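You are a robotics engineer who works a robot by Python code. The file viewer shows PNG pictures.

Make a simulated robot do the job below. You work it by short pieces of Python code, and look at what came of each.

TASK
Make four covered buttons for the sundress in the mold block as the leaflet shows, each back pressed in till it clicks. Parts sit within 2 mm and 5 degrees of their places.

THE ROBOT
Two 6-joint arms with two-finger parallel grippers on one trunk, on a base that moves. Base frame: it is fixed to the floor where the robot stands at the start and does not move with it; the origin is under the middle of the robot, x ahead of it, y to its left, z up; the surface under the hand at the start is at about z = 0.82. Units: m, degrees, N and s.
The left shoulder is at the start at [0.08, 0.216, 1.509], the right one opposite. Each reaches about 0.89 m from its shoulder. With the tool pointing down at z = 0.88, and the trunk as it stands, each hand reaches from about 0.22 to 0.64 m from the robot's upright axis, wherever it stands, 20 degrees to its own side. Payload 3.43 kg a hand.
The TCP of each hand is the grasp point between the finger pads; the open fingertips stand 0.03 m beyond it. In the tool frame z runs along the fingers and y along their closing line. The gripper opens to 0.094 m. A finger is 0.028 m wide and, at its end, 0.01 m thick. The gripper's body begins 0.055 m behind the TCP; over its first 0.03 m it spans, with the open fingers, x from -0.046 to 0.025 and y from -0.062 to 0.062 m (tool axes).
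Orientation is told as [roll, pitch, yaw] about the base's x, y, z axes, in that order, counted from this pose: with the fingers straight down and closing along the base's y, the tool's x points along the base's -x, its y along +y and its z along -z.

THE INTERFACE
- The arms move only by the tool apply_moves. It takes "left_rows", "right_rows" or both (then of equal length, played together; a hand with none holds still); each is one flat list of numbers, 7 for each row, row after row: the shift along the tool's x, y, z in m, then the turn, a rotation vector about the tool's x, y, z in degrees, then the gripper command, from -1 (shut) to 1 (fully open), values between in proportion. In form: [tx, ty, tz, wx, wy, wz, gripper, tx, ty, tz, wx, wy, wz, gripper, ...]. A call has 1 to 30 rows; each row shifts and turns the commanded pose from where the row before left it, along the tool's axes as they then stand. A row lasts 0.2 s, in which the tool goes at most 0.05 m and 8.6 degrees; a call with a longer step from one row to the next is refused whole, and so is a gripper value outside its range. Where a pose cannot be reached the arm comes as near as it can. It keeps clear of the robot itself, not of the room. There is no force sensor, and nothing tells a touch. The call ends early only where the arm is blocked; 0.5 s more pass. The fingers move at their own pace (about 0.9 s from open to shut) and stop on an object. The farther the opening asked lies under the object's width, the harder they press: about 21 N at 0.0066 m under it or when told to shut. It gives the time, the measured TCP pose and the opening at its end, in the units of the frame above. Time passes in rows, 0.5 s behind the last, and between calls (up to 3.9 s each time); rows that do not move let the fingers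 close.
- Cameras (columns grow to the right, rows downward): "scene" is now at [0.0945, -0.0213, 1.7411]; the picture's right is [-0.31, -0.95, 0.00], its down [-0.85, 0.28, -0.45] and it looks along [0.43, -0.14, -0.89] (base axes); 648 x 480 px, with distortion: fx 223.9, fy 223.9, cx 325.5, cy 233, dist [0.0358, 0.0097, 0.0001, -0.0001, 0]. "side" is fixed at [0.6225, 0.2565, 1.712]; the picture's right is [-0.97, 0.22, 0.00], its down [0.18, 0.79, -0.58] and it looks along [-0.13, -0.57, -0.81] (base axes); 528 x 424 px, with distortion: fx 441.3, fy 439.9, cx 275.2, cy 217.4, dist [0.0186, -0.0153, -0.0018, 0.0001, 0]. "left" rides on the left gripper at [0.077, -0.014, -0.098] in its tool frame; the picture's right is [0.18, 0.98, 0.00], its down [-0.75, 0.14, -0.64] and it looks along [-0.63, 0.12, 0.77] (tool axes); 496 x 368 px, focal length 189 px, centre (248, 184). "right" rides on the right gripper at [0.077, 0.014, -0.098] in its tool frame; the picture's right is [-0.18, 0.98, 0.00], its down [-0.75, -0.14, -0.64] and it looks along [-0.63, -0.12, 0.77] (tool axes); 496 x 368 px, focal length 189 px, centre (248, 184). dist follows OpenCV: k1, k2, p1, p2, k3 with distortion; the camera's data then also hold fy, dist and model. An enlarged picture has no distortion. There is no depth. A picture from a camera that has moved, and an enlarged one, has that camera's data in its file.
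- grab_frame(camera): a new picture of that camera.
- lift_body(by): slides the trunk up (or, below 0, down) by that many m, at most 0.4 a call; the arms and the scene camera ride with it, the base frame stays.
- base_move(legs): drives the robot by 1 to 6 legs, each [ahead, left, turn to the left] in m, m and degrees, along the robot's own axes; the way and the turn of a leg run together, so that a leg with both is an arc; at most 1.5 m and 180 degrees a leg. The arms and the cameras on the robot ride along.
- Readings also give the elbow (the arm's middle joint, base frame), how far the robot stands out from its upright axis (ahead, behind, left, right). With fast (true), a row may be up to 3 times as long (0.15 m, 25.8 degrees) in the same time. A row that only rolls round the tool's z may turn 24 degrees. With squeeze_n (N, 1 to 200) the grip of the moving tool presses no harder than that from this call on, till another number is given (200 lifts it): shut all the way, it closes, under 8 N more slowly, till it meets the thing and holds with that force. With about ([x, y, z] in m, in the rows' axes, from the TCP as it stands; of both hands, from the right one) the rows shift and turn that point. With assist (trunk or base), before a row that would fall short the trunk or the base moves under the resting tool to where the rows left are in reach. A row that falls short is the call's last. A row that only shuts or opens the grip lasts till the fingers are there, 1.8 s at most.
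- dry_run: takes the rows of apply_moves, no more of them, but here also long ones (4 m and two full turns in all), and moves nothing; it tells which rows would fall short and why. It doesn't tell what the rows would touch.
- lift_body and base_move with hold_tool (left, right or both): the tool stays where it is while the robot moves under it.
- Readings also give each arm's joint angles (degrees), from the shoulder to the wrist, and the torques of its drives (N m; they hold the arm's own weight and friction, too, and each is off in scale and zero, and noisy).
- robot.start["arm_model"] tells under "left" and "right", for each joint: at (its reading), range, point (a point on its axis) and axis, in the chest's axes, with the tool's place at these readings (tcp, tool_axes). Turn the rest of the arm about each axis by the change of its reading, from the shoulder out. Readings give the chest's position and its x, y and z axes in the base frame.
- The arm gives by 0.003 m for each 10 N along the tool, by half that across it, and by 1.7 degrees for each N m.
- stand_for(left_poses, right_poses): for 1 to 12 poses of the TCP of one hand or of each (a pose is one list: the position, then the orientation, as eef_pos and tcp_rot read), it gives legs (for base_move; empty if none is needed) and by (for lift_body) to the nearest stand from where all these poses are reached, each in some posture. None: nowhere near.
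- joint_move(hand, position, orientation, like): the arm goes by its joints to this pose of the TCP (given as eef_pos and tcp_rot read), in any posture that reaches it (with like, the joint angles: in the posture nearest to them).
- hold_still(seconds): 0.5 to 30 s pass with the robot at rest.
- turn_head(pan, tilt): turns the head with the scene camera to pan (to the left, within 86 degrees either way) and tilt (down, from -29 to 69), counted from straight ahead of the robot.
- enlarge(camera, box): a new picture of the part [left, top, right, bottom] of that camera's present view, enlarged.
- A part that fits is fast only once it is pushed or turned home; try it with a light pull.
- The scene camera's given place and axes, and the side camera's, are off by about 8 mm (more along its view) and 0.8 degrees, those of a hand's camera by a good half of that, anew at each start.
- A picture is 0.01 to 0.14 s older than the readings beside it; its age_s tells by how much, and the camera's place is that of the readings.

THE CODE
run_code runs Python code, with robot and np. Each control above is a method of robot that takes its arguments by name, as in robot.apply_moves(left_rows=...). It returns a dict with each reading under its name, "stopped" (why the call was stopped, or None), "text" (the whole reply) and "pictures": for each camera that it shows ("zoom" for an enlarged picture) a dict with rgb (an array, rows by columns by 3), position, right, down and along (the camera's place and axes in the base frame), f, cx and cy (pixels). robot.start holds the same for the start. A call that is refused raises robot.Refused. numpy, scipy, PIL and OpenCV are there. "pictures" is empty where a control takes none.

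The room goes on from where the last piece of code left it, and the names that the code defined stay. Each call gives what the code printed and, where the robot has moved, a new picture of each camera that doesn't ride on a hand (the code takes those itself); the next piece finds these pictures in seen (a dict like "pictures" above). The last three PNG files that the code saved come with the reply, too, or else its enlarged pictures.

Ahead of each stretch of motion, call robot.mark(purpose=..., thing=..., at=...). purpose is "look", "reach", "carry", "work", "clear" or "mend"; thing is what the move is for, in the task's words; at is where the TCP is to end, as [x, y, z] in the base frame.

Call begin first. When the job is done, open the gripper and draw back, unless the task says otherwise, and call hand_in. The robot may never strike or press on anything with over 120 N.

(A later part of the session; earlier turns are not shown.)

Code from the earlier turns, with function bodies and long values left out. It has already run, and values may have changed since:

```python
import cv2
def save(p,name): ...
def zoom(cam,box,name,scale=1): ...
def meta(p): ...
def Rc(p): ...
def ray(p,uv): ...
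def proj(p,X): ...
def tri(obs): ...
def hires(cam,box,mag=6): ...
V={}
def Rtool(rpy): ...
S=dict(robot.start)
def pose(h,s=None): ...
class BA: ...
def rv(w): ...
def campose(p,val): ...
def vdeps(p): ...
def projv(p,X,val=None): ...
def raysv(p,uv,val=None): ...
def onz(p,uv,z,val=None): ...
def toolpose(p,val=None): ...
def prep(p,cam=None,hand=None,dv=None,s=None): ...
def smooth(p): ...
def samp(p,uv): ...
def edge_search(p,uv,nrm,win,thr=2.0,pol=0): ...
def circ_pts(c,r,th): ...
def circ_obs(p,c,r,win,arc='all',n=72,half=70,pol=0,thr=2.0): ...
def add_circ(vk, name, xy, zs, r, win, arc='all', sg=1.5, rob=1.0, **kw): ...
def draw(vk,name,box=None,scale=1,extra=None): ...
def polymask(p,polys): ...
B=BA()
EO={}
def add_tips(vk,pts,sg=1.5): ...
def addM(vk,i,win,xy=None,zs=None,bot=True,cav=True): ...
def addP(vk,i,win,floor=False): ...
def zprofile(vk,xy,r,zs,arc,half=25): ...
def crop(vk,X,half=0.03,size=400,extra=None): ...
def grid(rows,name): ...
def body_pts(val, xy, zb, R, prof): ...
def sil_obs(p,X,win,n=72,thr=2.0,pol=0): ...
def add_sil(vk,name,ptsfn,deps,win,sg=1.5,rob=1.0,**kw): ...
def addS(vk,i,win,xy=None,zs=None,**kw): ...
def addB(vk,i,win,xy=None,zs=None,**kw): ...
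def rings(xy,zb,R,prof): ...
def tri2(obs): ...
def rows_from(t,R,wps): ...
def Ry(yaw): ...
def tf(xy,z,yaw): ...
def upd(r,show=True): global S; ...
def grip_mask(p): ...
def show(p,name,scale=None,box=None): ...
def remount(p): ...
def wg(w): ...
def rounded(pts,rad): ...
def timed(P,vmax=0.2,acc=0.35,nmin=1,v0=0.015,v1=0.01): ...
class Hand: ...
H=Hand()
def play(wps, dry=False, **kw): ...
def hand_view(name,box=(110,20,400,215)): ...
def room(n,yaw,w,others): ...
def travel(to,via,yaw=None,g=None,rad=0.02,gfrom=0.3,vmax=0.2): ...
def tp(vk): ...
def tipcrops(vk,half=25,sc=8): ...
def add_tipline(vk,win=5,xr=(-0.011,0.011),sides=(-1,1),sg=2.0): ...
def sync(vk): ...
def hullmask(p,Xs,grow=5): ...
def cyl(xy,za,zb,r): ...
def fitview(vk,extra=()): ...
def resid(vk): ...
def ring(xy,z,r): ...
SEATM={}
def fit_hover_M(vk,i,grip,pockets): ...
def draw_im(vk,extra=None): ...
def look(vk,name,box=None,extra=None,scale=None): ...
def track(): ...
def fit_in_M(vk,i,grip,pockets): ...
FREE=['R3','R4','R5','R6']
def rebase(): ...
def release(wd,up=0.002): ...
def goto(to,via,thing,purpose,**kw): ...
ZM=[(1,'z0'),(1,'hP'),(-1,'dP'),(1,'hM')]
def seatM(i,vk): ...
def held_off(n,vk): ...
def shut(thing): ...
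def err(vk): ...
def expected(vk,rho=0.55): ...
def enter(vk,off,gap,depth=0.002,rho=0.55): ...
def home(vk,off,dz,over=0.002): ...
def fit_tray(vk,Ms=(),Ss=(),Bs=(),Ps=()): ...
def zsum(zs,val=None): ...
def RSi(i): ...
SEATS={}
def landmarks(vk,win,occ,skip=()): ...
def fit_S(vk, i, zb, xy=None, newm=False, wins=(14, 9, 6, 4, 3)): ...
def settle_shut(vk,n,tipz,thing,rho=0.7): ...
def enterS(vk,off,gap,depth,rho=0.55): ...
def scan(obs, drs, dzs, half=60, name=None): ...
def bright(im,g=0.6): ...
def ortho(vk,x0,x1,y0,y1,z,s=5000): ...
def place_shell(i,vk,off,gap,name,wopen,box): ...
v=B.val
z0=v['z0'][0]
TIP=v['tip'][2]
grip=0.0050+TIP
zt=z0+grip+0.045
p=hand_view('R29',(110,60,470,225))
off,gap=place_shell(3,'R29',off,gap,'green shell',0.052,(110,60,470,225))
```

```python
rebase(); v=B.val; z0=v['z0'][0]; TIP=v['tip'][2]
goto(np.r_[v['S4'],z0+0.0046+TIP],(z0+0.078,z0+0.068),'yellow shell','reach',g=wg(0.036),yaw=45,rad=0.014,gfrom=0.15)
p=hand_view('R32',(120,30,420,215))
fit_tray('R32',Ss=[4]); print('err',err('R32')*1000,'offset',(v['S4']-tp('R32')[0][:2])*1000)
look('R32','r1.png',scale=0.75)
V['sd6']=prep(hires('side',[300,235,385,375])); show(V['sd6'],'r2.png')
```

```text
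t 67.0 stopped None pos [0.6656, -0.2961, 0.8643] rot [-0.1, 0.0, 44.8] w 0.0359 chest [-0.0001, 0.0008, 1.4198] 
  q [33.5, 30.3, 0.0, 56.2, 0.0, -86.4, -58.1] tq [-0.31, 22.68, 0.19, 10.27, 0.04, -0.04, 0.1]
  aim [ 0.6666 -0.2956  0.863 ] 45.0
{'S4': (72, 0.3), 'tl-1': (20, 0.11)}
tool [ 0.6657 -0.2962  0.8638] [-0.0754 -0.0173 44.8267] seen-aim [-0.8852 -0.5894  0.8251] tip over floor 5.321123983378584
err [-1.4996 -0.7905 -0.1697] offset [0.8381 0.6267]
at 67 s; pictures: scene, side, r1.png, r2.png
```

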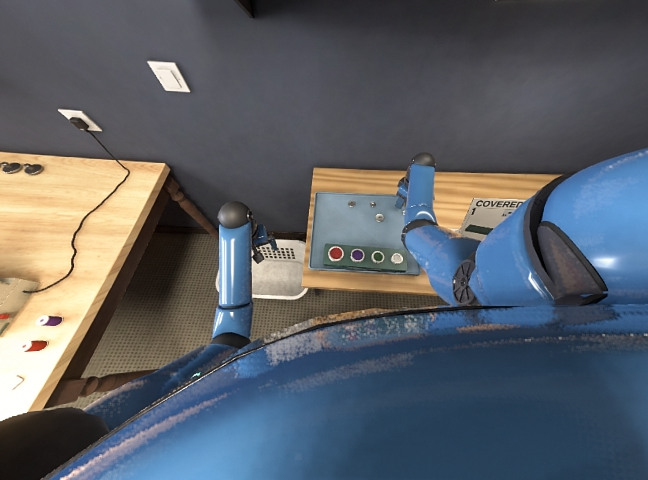

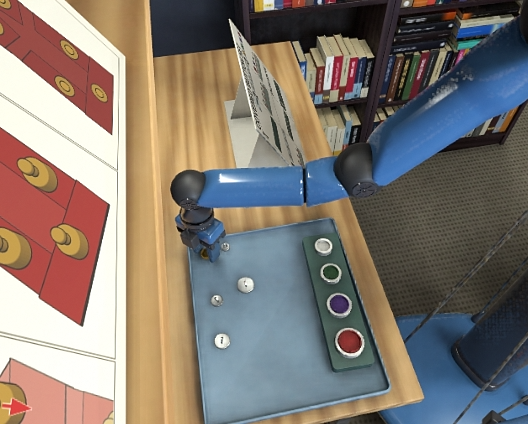

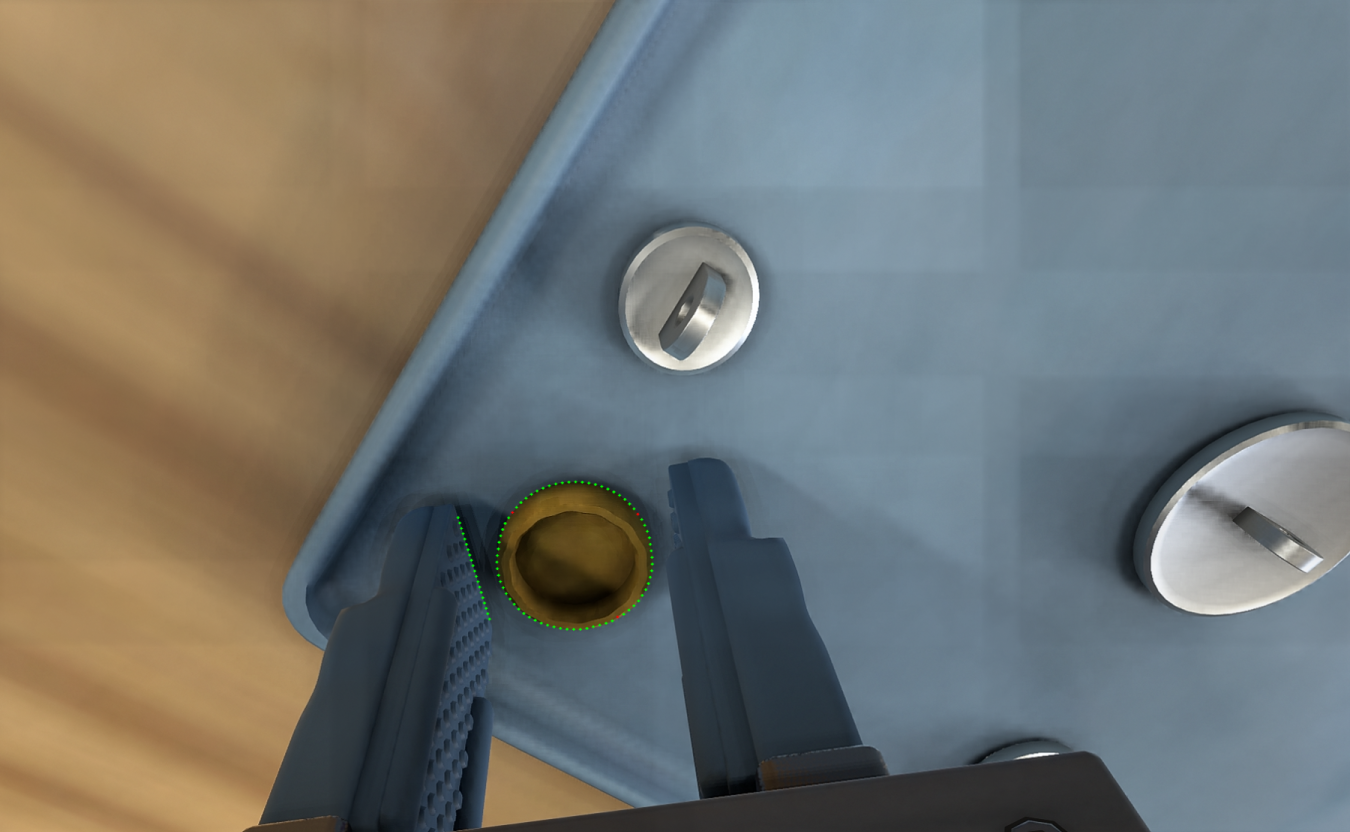

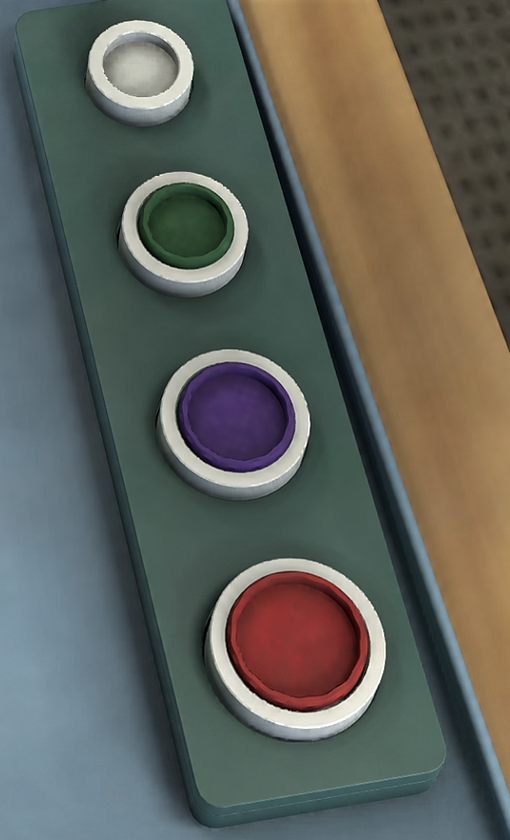

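```python
settle_shut('R32','S4',0.0050,'yellow shell')
assert abs(S['right_gripper_width']-0.027)<0.002
rebase(); grip=0.0051+TIP; zt=z0+grip+0.044
goto(np.r_[v['m4'],zsum(ZM)+grip+0.003],(zt,zt),'yellow shell','carry',rad=0.014)
p=hand_view('R33',(170,60,470,225)); FREE.append('R33')
def tie(vk,hz,d,sg):
    p=V[vk]; B.terms[(vk,'tie')]=([p['dv'],hz,'tip'],lambda val: np.array([(toolpose(p,val)[0][2]-val['tip'][2]-val[hz][0]-d)*1000]),sg*1000,100.)
off,gap=fit_S('R33',4,toolpose(p)[0][2]-grip)
tie('R33','hzR33',0.0051,0.0003); B.solve(iters=3)
off=v[SEATM[4][0]]-v['hR33']; gap=v['hzR33'][0]-zsum(ZM); print(off*1000,gap*1000,(v['hR33']-tp('R33')[0][:2])*1000,tp('R33')[0][2]-TIP-v['hzR33'])
look('R33','r2.png',scale=0.8)
```

```text
t 67.8 stopped None pos [0.6647, -0.2958, 0.8641] rot [-0.1, 0.0, 44.8] w 0.0269 chest [-0.0002, 0.0009, 1.4198] 
  q [33.6, 30.2, 0.0, 56.4, 0.0, -86.5, -58.1] tq [-0.8, 22.68, -0.01, 9.05, 0.05, 0.09, 0.09]
  aim [ 0.6659 -0.2961  0.8636] 45.0
t 70.7 stopped None pos [0.4023, -0.2397, 0.8988] rot [-0.1, 0.0, 44.8] w 0.0269 chest [0.0, 0.0008, 1.4198] 
  q [34.6, -14.9, 0.0, 119.3, 0.0, -104.3, -59.1] tq [-0.06, 5.06, 0.23, 8.93, 0.09, 0.03, -0.04]
  aim [ 0.4023 -0.2402  0.8984] 45.0
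{'S4': (42, 0.47), 'M3o': (22, 0.26), 'M4o': (22, 0.14), 'M4i': (23, 0.22)}
tool [ 0.4024 -0.2389  0.8976] [-0.1295  0.064  44.7746] err [-0.553   1.0568 -1.7219]
rel tool mm [0.2927 0.2346] tip over shell bottom 5.111141889005855 tip over mold 7.251612888207193
to mold mm [-0.399  -1.5125] gap mm 2.140470999201338 mold in pocket [ 0.2643 -0.508 ]
[-0.3959 -1.5105] 2.146299376360683 [0.2891 0.2323] [0.0051]
at 71 s; pictures: scene, side, r2.png
```

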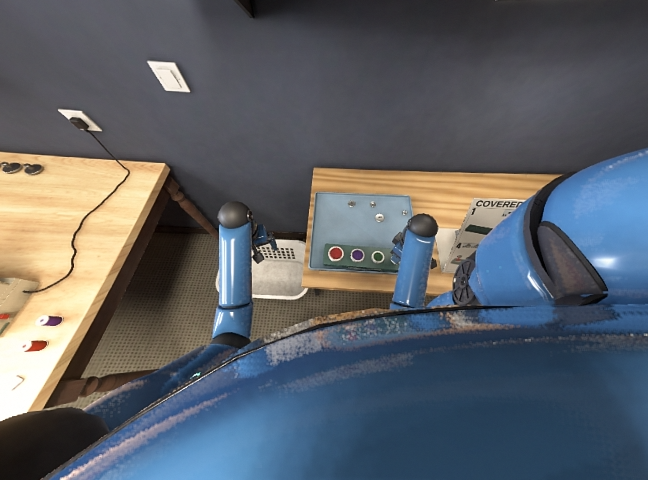

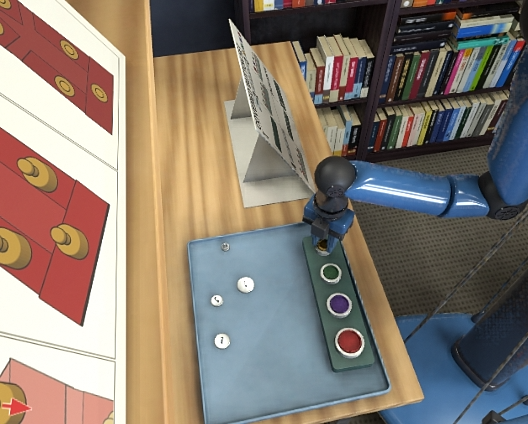

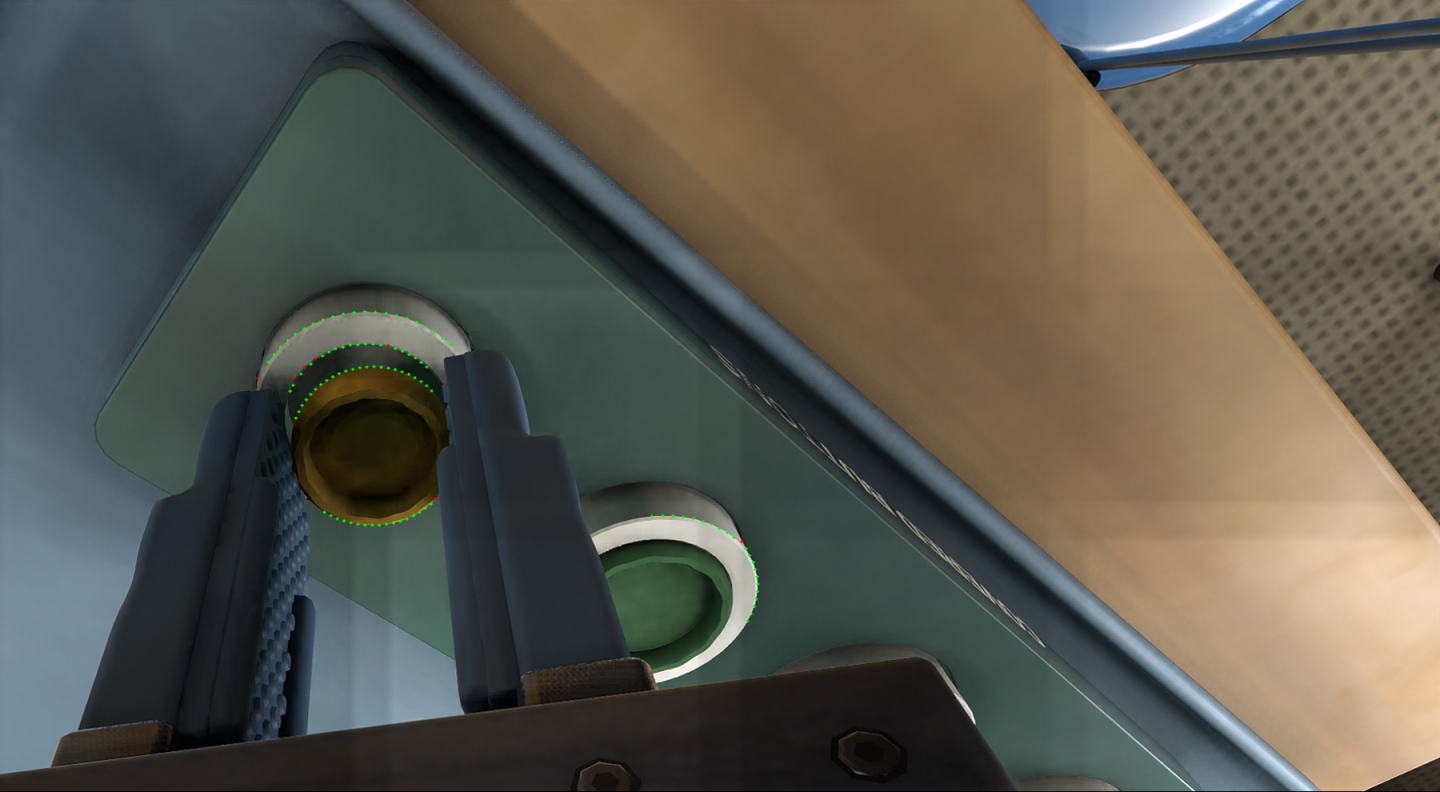

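```python
v=B.val
ax=(v['P1']-v['P4'])/np.linalg.norm(v['P1']-v['P4']); nx=np.array([ax[1],-ax[0]]); BY=np.degrees(np.arctan2(-ax[0],ax[1])); print('block yaw',BY)
BC=(v['P1']+v['P4'])/2
zt=v['z0'][0]+v['hP'][0]
for vk,q in [('R0',(900,430)),('R0',(400,28)),('R0',(246,300)),('L0',(1222,300)),('L0',(1000,28))]:
    X=onz(V[vk],np.array(q,float),zt)[:2]-BC; print(vk,X@nx,X@ax)
```

```text
block yaw -3.442593823074752
R0 0.0419519302255651 -0.002051628353003597
R0 -0.041810060296804494 -0.12028221448920427
R0 -0.0022030201895463742 -0.15217595655052057
L0 -0.011458290979417071 0.16071738992753953
L0 -0.043730017509735555 0.11511933733502007
at 71 s; pictures: none, as the robot has not moved
```

```python
EDG={'far':(nx,ax,0.0419,(-0.14,0.148)),'near':(-nx,ax,0.0419,(-0.14,0.148)),'rt':(-ax,nx,0.1522,(-0.03,0.03)),'lt':(ax,nx,0.1607,(-0.03,0.03))}
def add_edges(vk,win,occ=None):
    p=V[vk]; v=B.val; t,_=campose(p,v); m0=p.get('mask')
    occ=list(occ or [])+[cyl(v[xy],v['z0'][0]+v['hP'][0],zsum(ZM)+0.004,v[f'roM{j}'][0]) for j,(xy,zs) in SEATM.items()]
    p['mask']=hullmask(p,occ,4)|(m0 if m0 is not None else False)
    for n,(no,al,d,(a,b)) in EDG.items():
        face=(t[:2]-BC)@no-d   # >0: the side face shows
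        if abs(face)<0.004: continue
        pn='e_'+n+('v' if face>0 else 's')
        if pn not in v: B.add(pn,[d,0],[0.001,0.004])
        s=np.linspace(a,b,int((b-a)/0.003)); z=v['z0'][0]+v['hP'][0]
        P=lambda dd: np.c_[BC+s[:,None]*al+(v[pn][0]+v[pn][1]*s+dd)[:,None]*no,np.full(len(s),z)]
        tc,Rcm=campose(p,v); fr=((P(0)-tc)@Rcm[:,2])>0.03
        uv=projv(p,P(0)); dr=(projv(p,P(1e-4))-uv)/1e-4; tg=np.gradient(uv,axis=0); tg/=np.linalg.norm(tg,axis=1)[:,None]
        nr=np.stack([tg[:,1],-tg[:,0]],-1); sc=(nr*dr).sum(1); nr*=np.sign(sc)[:,None]; sc=np.abs(sc)
        e,ok=edge_search(p,np.clip(uv,-50,5000),nr,win,thr=1.0,pol=-1 if face>0 else 1); ok&=fr; e,sc=e[ok],sc[ok]
        if len(e)<5: B.terms.pop((vk,pn),None); continue
        def fn(val,e=e,sc=sc,no=no,al=al,pn=pn):
            X=onz(p,e,val['z0'][0]+val['hP'][0],val)[:,:2]-BC; return (X@no-val[pn][0]-val[pn][1]*(X@al))*sc
        B.terms[(vk,pn)]=(vdeps(p)+[pn,'z0','hP'],fn,2.5,1.0); EO[(vk,pn)]=(e,None,None,None)
    p['mask']=m0
for win in [6,4,3]:
    for k in ['R0','L0','R1','R2','R3','R4','R5','R9','R13','R14','R17','R18','R21','R25','R29','R31']:
        add_edges(k,win,[cyl(tp(k)[0][:2],tp(k)[0][2]-0.042,tp(k)[0][2]-0.022,0.03)] if k[0]=='R' else None)
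    B.solve(iters=2)
for n in B.val:
    if n.startswith('e_'): print(n,B.val[n]*1000,B.sd.get(n,0)*1000)
print(resid('R29'),resid('R17'))
for win in [6,4,3]:
    add_edges('R33',win,[cyl(v['hR33'],v['hzR33'][0],v['hzR33'][0]+0.009,0.015)]); fitview('R33',['hR33','hzR33'])
B.solve(iters=3); print(resid('R33'),tp('R33'),err('R33')*1000)
off=v[SEATM[4][0]]-v['hR33']; gap=v['hzR33'][0]-zsum(ZM); print(off*1000,gap*1000,(v['hR33']-tp('R33')[0][:2])*1000,tp('R33')[0][2]-TIP-v['hzR33'])
look('R33','r2.png',scale=0.8)
```

```text
e_fars [42.0127 -0.6054] [0.124 0.615]
e_nears [41.3491  1.1447] [0.385  3.1153]
e_rtv [151.6894  -0.117 ] [0.1803 3.4416]
e_lts [159.5596   2.4163] [0.1394 2.5409]
e_nearv [41.5831  0.3105] [0.118 0.565]
e_rts [152.1187  -2.5519] [0.1404 2.4089]
e_ltv [159.8276  -0.3417] [0.1835 3.5764]
{'S3': (45, 0.39), 'M2o': (32, 0.16), 'M3o': (22, 0.26), 'M3i': (22, 1.15), 'M4o': (72, 0.15), 'M4i': (72, 0.12), 'e_fars': (24, 0.08), 'e_nearv': (83, 0.22), 'e_rts': (16, 0.19)} {'M4o': (44, 0.2), 'M4i': (58, 0.22), 'M4b': (20, 0.42), 'M1o': (17, 0.18), 'M1i': (19, 0.25), 'M2o': (40, 0.21), 'M2i': (38, 0.24), 'M3o': (42, 0.17), 'M3i': (44, 0.23), 'P4': (23, 0.58), 'e_fars': (5, 0.04), 'e_nearv': (73, 0.13), 'e_rts': (13, 1.09)}
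{'S4': (42, 0.47), 'M3o': (22, 0.21), 'M4o': (22, 0.19), 'M4i': (23, 0.24), 'tie': (1, 0.01), 'e_fars': (13, 0.16), 'e_nearv': (53, 0.08), 'e_rtv': (20, 0.31)} (array([ 0.4023, -0.2389,  0.8977]), array([-0.125 ,  0.0585, 44.7666])) [-0.657   1.0856 -1.5608]
[-0.4364 -1.5561] 2.0319934596254585 [0.3043 0.2451] [0.0052]
at 71 s; pictures: r2.png
```

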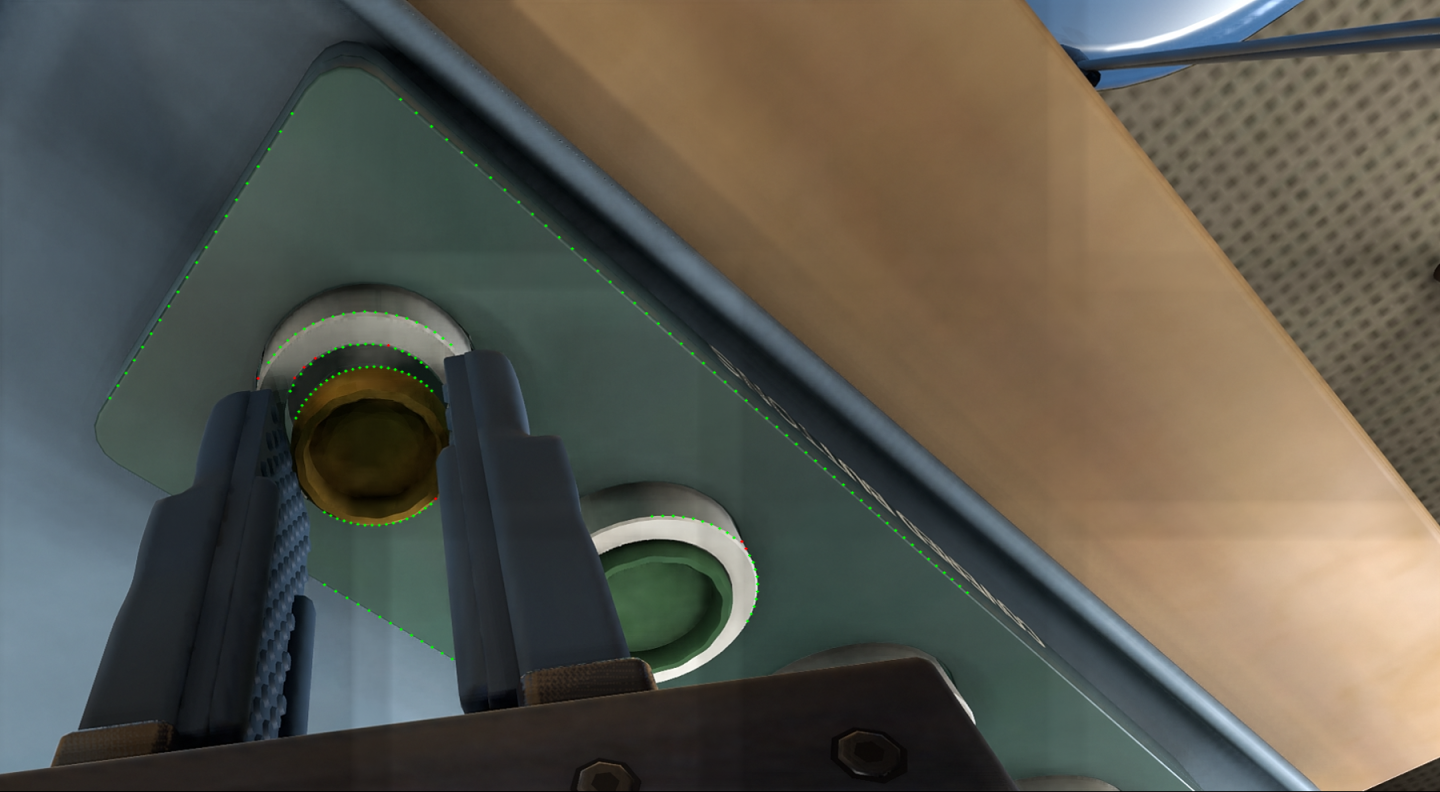

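```python
_lm=landmarks
def landmarks(vk,win,occ,skip=()):
    _lm(vk,win,occ,skip); add_edges(vk,win,occ)
off,gap=place_shell(4,'R33',off,gap,'yellow shell',0.046,(170,60,470,225))
```

```text
t 71.9 stopped None pos [0.4015, -0.2405, 0.8904] rot [-0.2, -0.1, 44.8] w 0.0269 chest [-0.0003, 0.0009, 1.4198] 
  q [34.8, -14.9, 0.0, 118.3, 0.0, -103.1, -59.4] tq [0.07, 3.48, 0.36, 9.11, 0.08, -0.11, 0.08]
  aim [ 0.4019 -0.2405  0.8916] 45.0
{'S4': (21, 0.22), 'M3o': (20, 0.14), 'M4o': (30, 0.09), 'e_fars': (11, 0.43), 'e_nearv': (50, 0.08), 'e_rtv': (20, 0.04)}
tool [ 0.4022 -0.2401  0.8916] [-0.1333 -0.0609 44.7893] err [-0.2788  0.8742 -1.2277]
rel tool mm [0.5863 0.06  ] tip over shell bottom 5.274330630732793 tip over mold 1.1341280312762159
to mold mm [-0.5485  0.0304] gap mm -4.140202599456577 mold in pocket [ 0.2314 -0.3315]
t 72.6 stopped None pos [0.4016, -0.2405, 0.8901] rot [-0.1, 0.0, 44.8] w 0.0457 chest [-0.0002, 0.0009, 1.4198] 
  q [34.8, -14.9, 0.0, 118.2, 0.0, -103.1, -59.4] tq [-0.32, 4.33, 0.07, 9.95, 0.08, -0.08, 0.02]
  aim [ 0.4018 -0.2411  0.892 ] 45.0
{'S4': (46, 0.25), 'M4o': (69, 0.21), 'e_fars': (14, 0.49), 'e_nearv': (50, 0.07), 'e_rtv': (20, 0.1), 'M4i': (7, 3.01)}
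tool [ 0.4023 -0.2401  0.8911] [-0.083  -0.0054 44.7908] err [-0.178   0.9409 -1.752 ]
rel tool mm [0.1234 0.4482] tip over shell bottom 5.9856977404717515 tip over mold 0.6144403366351581
to mold mm [-0.0618 -0.5531] gap mm -5.3712574038365934 mold in pocket [ 0.3745 -0.4773]
at 73 s; pictures: scene, side, r2.png
```

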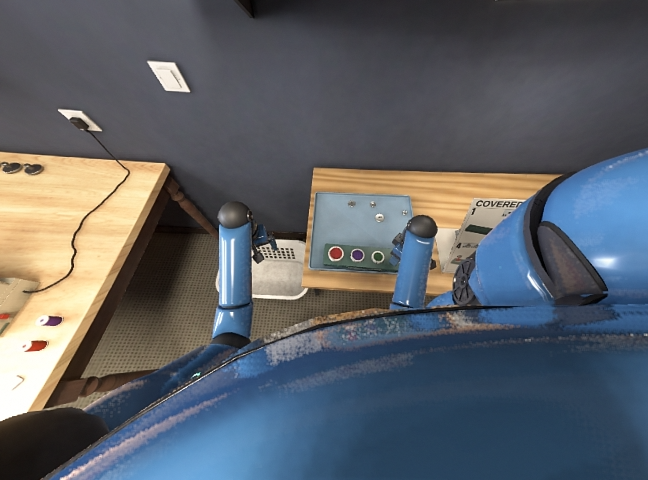

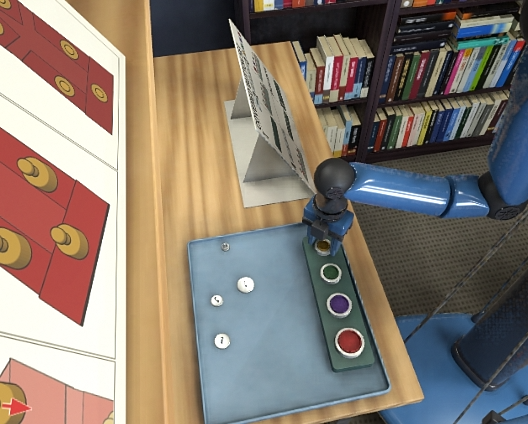

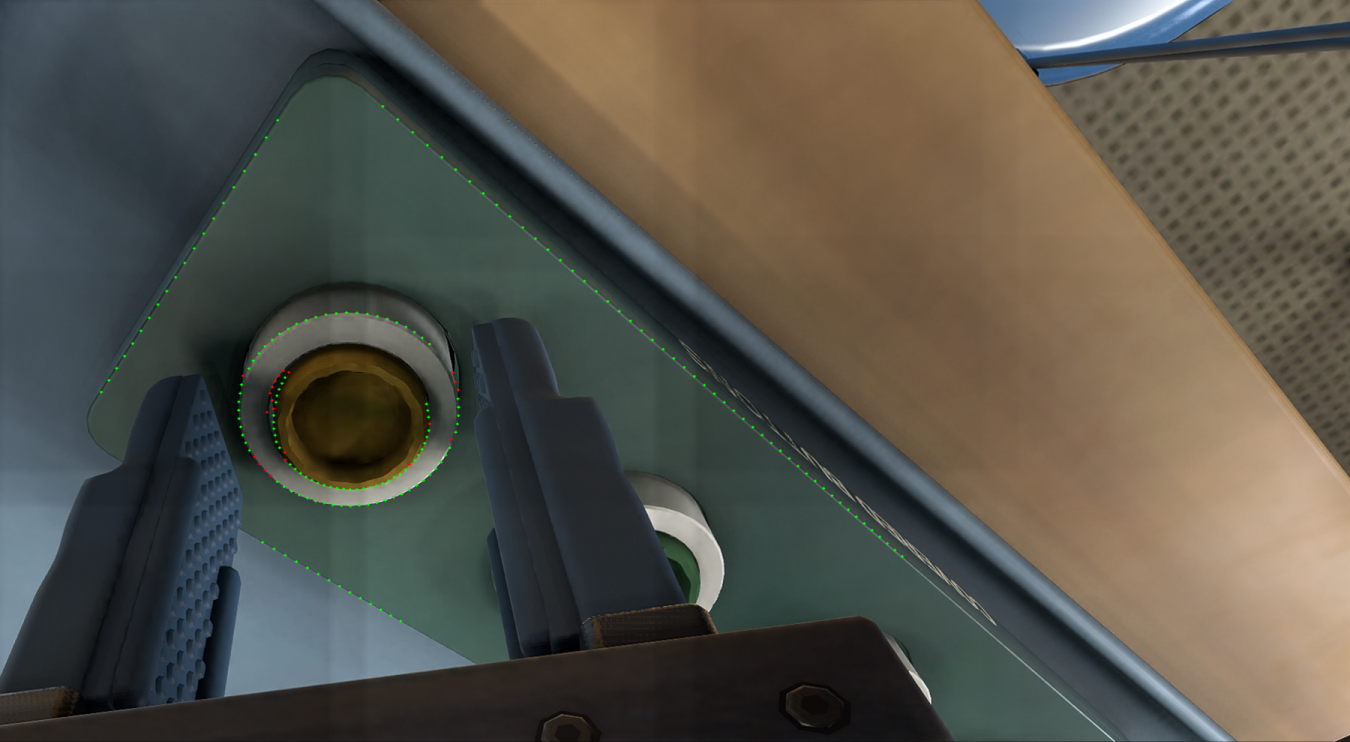

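```python
lib6=r'''
def shank_pts(val,xy,zb,ang):
    w,th,hh=val['shank']; h=val['bk'][2]; r=w/2
    a=np.linspace(0,np.pi,40); o=np.vstack([[[r,h]],np.c_[r*np.cos(a),hh-r+r*np.sin(a)],[[-r,h]]])
    d=np.array([np.cos(ang),np.sin(ang)]); n=np.array([-d[1],d[0]])
    return np.vstack([np.c_[xy+o[:,:1]*d+s*th/2*n,zb+o[:,1]] for s in(-1,1)])
def add_gcirc(vk,name,cf,deps,win,arc='all',sg=1.5,rob=1.0,**kw):
    p=V[vk]; c,r=cf(B.val); e,sc=circ_obs(p,c,r,win,arc,**kw)
    if len(e)<5: B.terms.pop((vk,name),None); return
    def fn(val):
        c,r=cf(val); X=onz(p,e,c[2],val); return (np.linalg.norm(X[:,:2]-c[:2],axis=1)-r)*sc
    B.terms[(vk,name)]=(vdeps(p)+list(deps),fn,sg,rob); EO[(vk,name)]=(e,None,None,None)
def addBk(vk,i,win,xy=None,zs=None,ang=None,shank=True):
    p=V[vk]; xy=xy or f'B{i}'; zs=zs or [(1,'z0')]; ang=ang or f'aB{i}'; deps=[xy,'bk']+[n for _,n in zs]; m0=p.get('mask')
    R=lambda val: val['bk'][0]-0.003*(i-1)
    p['mask']=hullmask(p,[shank_pts(B.val,B.val[xy],zsum(zs),B.val[ang][0])],3)|(m0 if m0 is not None else False)
    add_gcirc(vk,f'B{i}n',lambda val:(np.r_[val[xy],zsum(zs,val)+val['bk'][2]-val['bk'][1]],R(val)),deps,win,arc='near',half=70,pol=-1,thr=3)
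    add_gcirc(vk,f'B{i}f',lambda val:(np.r_[val[xy],zsum(zs,val)+val['bk'][2]],R(val)-val['bk'][1]),deps,win,arc='far',half=70,pol=-1,thr=3)
    p['mask']=m0
    if shank: add_sil(vk,f'B{i}s',lambda val: shank_pts(val,val[xy],zsum(zs,val),val[ang][0]),deps+['shank',ang],win,n=48,thr=3)
def back_lines(i,xy,zb,ang):
    v=B.val; R=v['bk'][0]-0.003*(i-1); s=shank_pts(v,xy,zb,ang).reshape(2,-1,3)
    return [ring(xy,zb,R),ring(xy,zb+v['bk'][2]-v['bk'][1],R),ring(xy,zb+v['bk'][2],R-v['bk'][1])]+[np.vstack([x,x[:1]]) for x in s]
'''
exec(lib6)
for k in [k for k in B.terms if k[1] in('B1','B2','B3','B4')]: B.terms.pop(k)
B.add('bk',[0.0194,0.0008,0.004],[0.001,0.0005,0.001]); B.add('shank',[0.012,0.003,0.0155],[0.002,0.001,0.003])
for i,a in zip(range(1,5),(100,78,120,0)): B.add(f'aB{i}',np.radians(a),0.5)
v=B.val; z0=v['z0'][0]
BV={1:['sd0','R2','R32','L0'],2:['sd0','R8','R20','R2'],3:['sd0','R2','R20','L0'],4:['sd0','R2','R32','R0']}
def showbacks(name): grid([[crop(k,np.r_[v[f'B{i}'],v['z0'][0]+0.006],0.024-0.002*i,380,back_lines(i,v[f'B{i}'],v['z0'][0],v[f'aB{i}'][0])) for k in BV[i]] for i in range(1,5)],name)
showbacks('a.png')
```

```text
at 73 s; pictures: a.png
```

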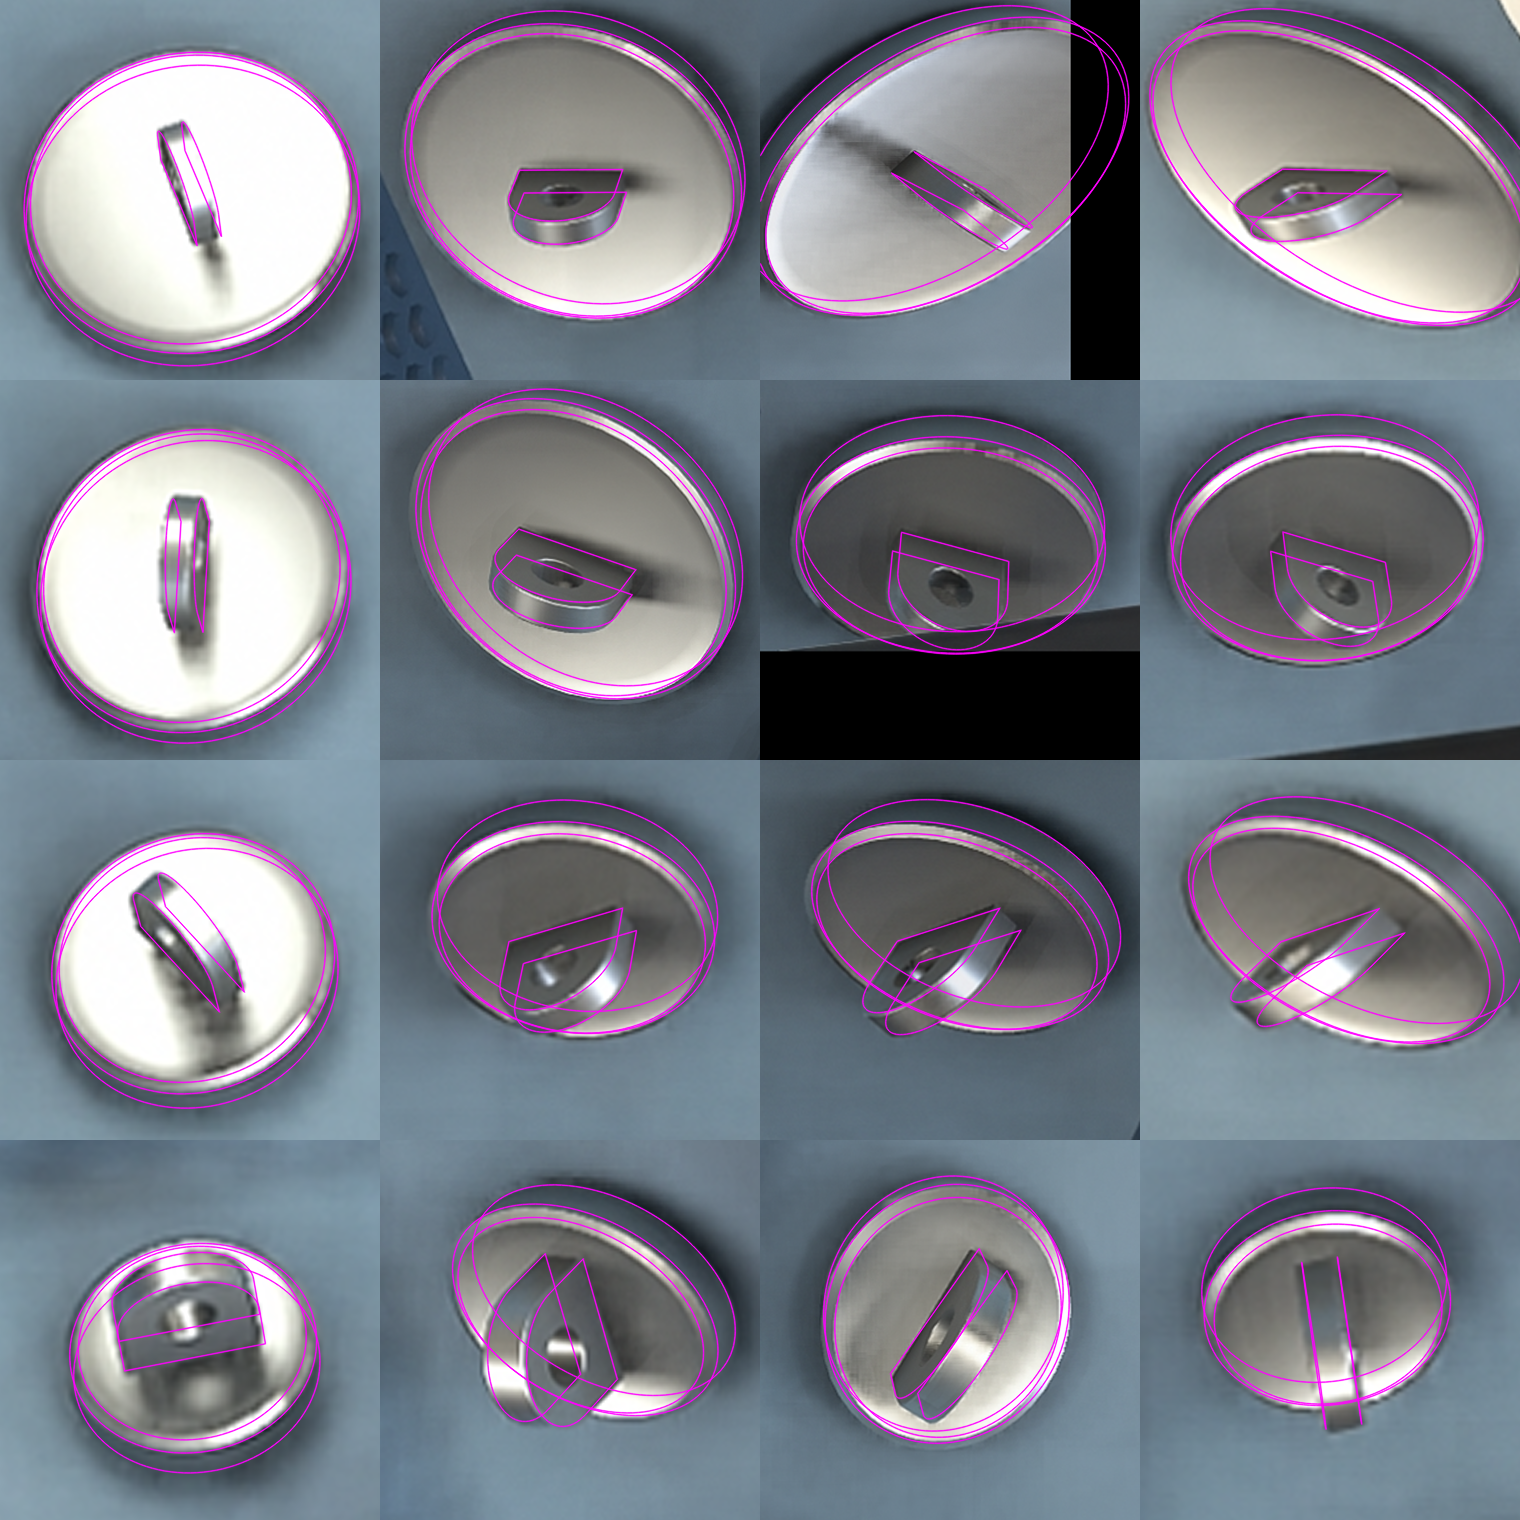

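```python
for win in [5,4,3,2.5]:
    for i in range(1,5):
        for k in BV[i]+({1:['R24','R12'],2:['R28'],4:['R24']}.get(i,[])): addBk(k,i,win if k not in('sd0','L0','R0') else min(win,3))
    B.solve(free=['bk','shank']+[f'{a}{i}' for a in('B','aB') for i in range(1,5)],keys=[k for k in B.terms if k[1][0]=='B'],iters=5)
B.solve(iters=3)
for n in ['bk','shank','B1','B2','B3','B4','tip','z0']: print(n,v[n]*1000,B.sd[n]*1000)
print([ (round(np.degrees(v[f'aB{i}'][0]),1),round(np.degrees(B.sd[f'aB{i}'][0]),1)) for i in range(1,5)])
showbacks('a.png')
# shells: inner floor circle and outline, several views
B.add('sf',[0.003,0.0037],[0.0003,0.0005])
def addSf(vk,i,win,xy,zs,half=70):
    add_gcirc(vk,f'S{i}f',lambda val:(np.r_[val[xy],zsum(zs,val)+val['sf'][1]],0.023-0.003*(i-1)-val['sf'][0]),[xy,'sf']+[n for _,n in zs],win,arc='far',half=half,thr=0.6,sg=2.0)
def addS_in(vk,i,win,xy,zs):
    p=V[vk]; m0=p.get('mask'); t,_=campose(p,B.val); c=B.val[xy]; d=(t[:2]-c)/np.linalg.norm(t[:2]-c); n=np.array([-d[1],d[0]]); z=zsum(ZM)+0.002
    q=projv(p,np.array([np.r_[c+a*d+b*n,z] for a,b in[(-0.003,-0.03),(-0.003,0.03),(0.03,0.03),(0.03,-0.03)]])); m=np.zeros(p['rgb'].shape[:2],np.uint8); cv2.fillPoly(m,[q.astype(np.int32)],1)
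    p['mask']=(m>0)|(m0 if m0 is not None else False); addS(vk,i,win,xy=xy,zs=zs); p['mask']=m0
for win in [4,3]:
    for k,i in [('R8',3),('R20',3),('R20',1),('R0',1),('R0',3),('L0',4),('R2',2),('R24',2),('R28',3),('R32',4),('sd0',1),('sd0',2),('sd0',4)]: addSf(k,i,win,f'S{i}',[(1,'z0')])
    for k,ii in [('sd6',[1,2,3]),('R25',[1]),('R27',[1,2]),('R23',[1]),('R29',[1,2]),('R31',[1,2,3]),('R33',[3]),('R35',[4])]:
        for i in ii:
            xy,zs=SEATS[i]; addSf(k,i,win,xy,zs); addS_in(k,i,win,xy,zs)
    for j,(xy,zs) in SEATM.items():
        if j<4: add_circ('sd6',f'M{j}o',xy,zs,f'roM{j}',win,pol=-1)
    add_edges('sd6',win)
    B.solve(iters=3)
print('sf',v['sf']*1000)
for i in range(1,5): xy,zs=SEATS[i]; print(i,'depth',(zsum(zs)-zsum(ZM))*1000,'in mold',(v[xy]-v[SEATM[i][0]])*1000,v[xy]*1000)
print(resid('sd6'),resid('R31'))
```

```text
bk [19.4136  0.6187  4.0391] [0.0189 0.0504 0.0969]
shank [11.9415  3.2049 15.6106] [0.0638 0.039  0.092 ]
B1 [ 592.5837 -196.9867] [0.1584 0.1279]
B2 [662.8858 -81.152 ] [0.1831 0.1472]
B3 [ 660.4899 -173.1716] [0.1871 0.1494]
B4 [ 620.9169 -305.7538] [0.1926 0.1634]
tip [13.6268  0.6938 30.3401] [0.0876 0.052  0.387 ]
z0 [828.047] [0.4077]
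[(np.float64(97.5), np.float64(0.3)), (np.float64(77.0), np.float64(0.8)), (np.float64(125.3), np.float64(0.5)), (np.float64(4.1), np.float64(0.4))]
sf [3.0101 3.7463]
1 depth -5.2699313391211255 in mold [ 0.1795 -0.5584] [415.2712 -12.8831]
2 depth -5.239590655892967 in mold [-0.4179  0.1156] [410.5758 -93.4742]
3 depth -5.136346246977785 in mold [-0.4534  0.0883] [ 405.5817 -169.4935]
4 depth -4.852648792291636 in mold [-0.2035  0.3083] [ 402.177 -239.847]
{'S1f': (27, 0.27), 'S1': (32, 0.15), 'S2f': (28, 0.45), 'S2': (32, 0.17), 'S3f': (28, 0.16), 'S3': (30, 0.16), 'M1o': (72, 0.16), 'M2o': (72, 0.19), 'M3o': (72, 0.22), 'e_farv': (96, 0.09), 'e_ltv': (20, 0.26)} {'S3': (30, 0.29), 'M2o': (23, 0.21), 'M3o': (68, 0.21), 'M4o': (72, 0.14), 'M4i': (72, 0.13), 'e_fars': (26, 0.23), 'e_nearv': (83, 0.23), 'S2': (7, 0.21), 'S3f': (28, 0.27)}
at 73 s; pictures: a.png
```

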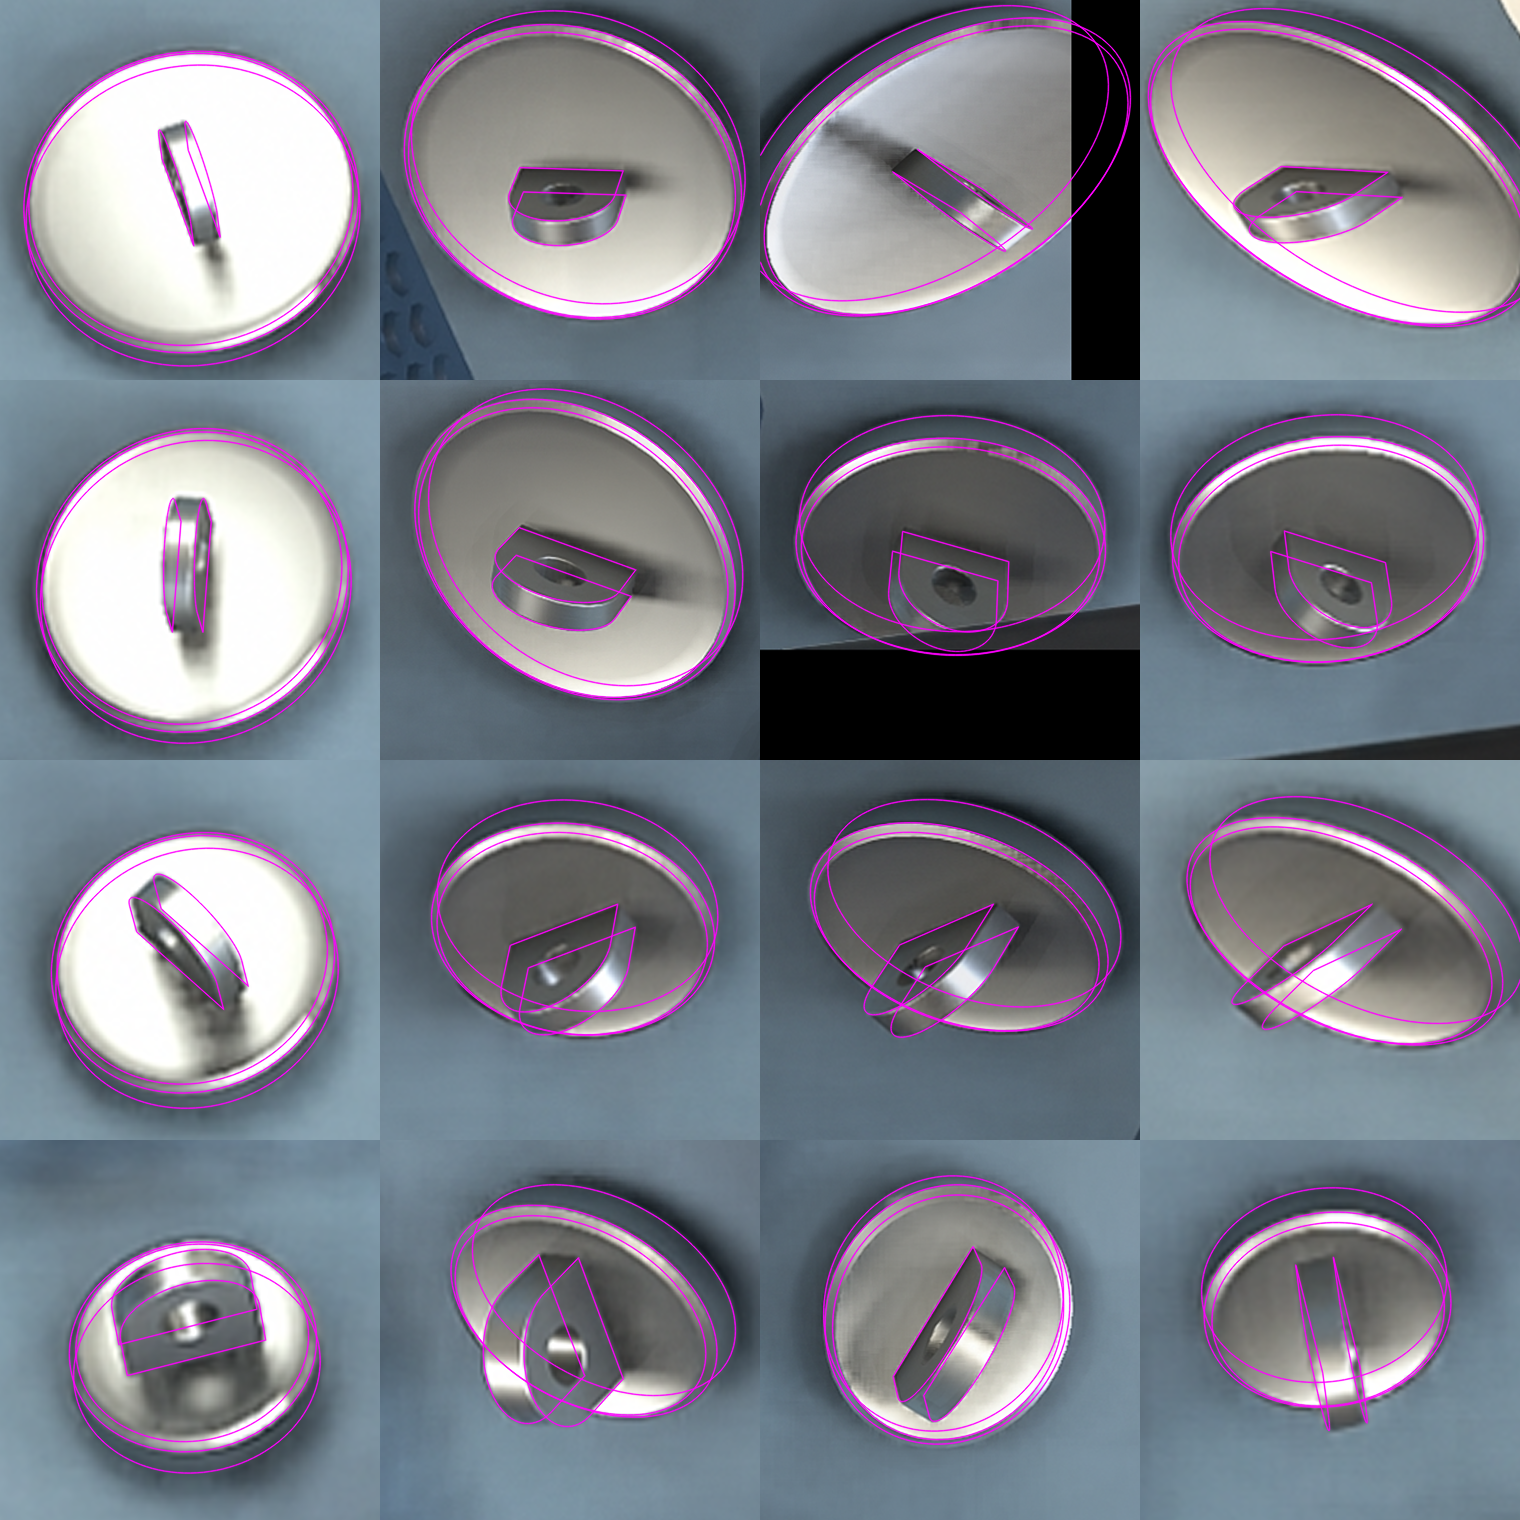

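```python
rebase(); v=B.val; z0=v['z0'][0]; TIP=v['tip'][2]; YP=90+BY
to=np.r_[v['B1'],z0+0.0072+TIP]; yw=float(np.degrees(v['aB1'][0]))
w=travel(to,(z0+0.078,z0+0.070),g=wg(0.014),yaw=yw,rad=0.014,gfrom=0.15)
for x in w: print(x)
play(w,dry=True)
robot.mark(purpose='reach',thing='largest back',at=to.tolist()); play(w)
p=hand_view('R36',(120,60,420,225))
def fit_trayB(vk,i,others=()):
    for win in [12,8,5,4,3]:
        for j in [i]+list(others): addBk(vk,j,win)
        fitview(vk)
    add_tipline(vk,sides=(-1,)); B.solve(iters=3); FREE.append(vk)
    t,e=tp(vk); print(resid(vk)); print('tool',t,e,'err',err(vk)*1000,'tip over floor',(t[2]-B.val['tip'][2]-B.val['z0'][0])*1000,'offset',(B.val[f'B{i}']-t[:2])*1000)
fit_trayB('R36',1,[2,3])
look('R36','r1.png',scale=0.8,extra=back_lines(1,v['B1'],z0,v['aB1'][0])[:1])
V['sd7']=prep(hires('side',[300,230,385,375])); show(V['sd7'],'r2.png')
```

```text
(array([ 0.4026, -0.241 ,  0.9004]), 45.0, -0.021276595744680882)
(array([ 0.4211, -0.2367,  0.9052]), 52.49384444665499, -0.021276595744680882)
(array([ 0.4523, -0.2295,  0.9039]), 59.987688893309986, -0.7021276595744681)
(array([ 0.488 , -0.2212,  0.9024]), 67.48153333996498, -0.7021276595744681)
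(array([ 0.5237, -0.213 ,  0.9009]), 74.97537778661997, -0.7021276595744681)
(array([ 0.5563, -0.2054,  0.8995]), 82.46922223327496, -0.7021276595744681)
(array([ 0.582 , -0.1995,  0.8973]), 89.96306667992997, -0.7021276595744681)
(array([ 0.5926, -0.197 ,  0.8833]), 97.45691112658496, -0.7021276595744681)
(array([ 0.5926, -0.197 ,  0.8709]), 97.45691112658496, -0.7021276595744681)
(array([ 0.5926, -0.197 ,  0.8655]), 97.45691112658496, -0.7021276595744681)
10 rows: every row is in reach
t 75.0 stopped None pos [0.5941, -0.1982, 0.8652] rot [0.0, 0.0, 97.3] w 0.0137 chest [-0.0001, 0.0009, 1.4198] 
  q [23.1, 14.2, 0.0, 81.1, 0.0, -95.4, -100.2] tq [0.07, 16.27, 0.25, 10.26, 0.09, -0.01, 0.06]
  aim [ 0.5926 -0.197   0.8655] 97.45691112658496
{'B1n': (18, 0.15), 'B1s': (38, 0.86), 'B3n': (28, 0.49), 'B3f': (15, 0.71), 'B3s': (38, 0.48), 'tl-1': (20, 0.42)}
tool [ 0.5932 -0.1965  0.8641] [ 0.0942  0.0313 97.3045] err [-0.0725  0.4811 -2.3196] tip over floor 5.886288473082368 offset [-0.5067 -0.6297]
at 75 s; pictures: scene, side, r1.png, r2.png
```

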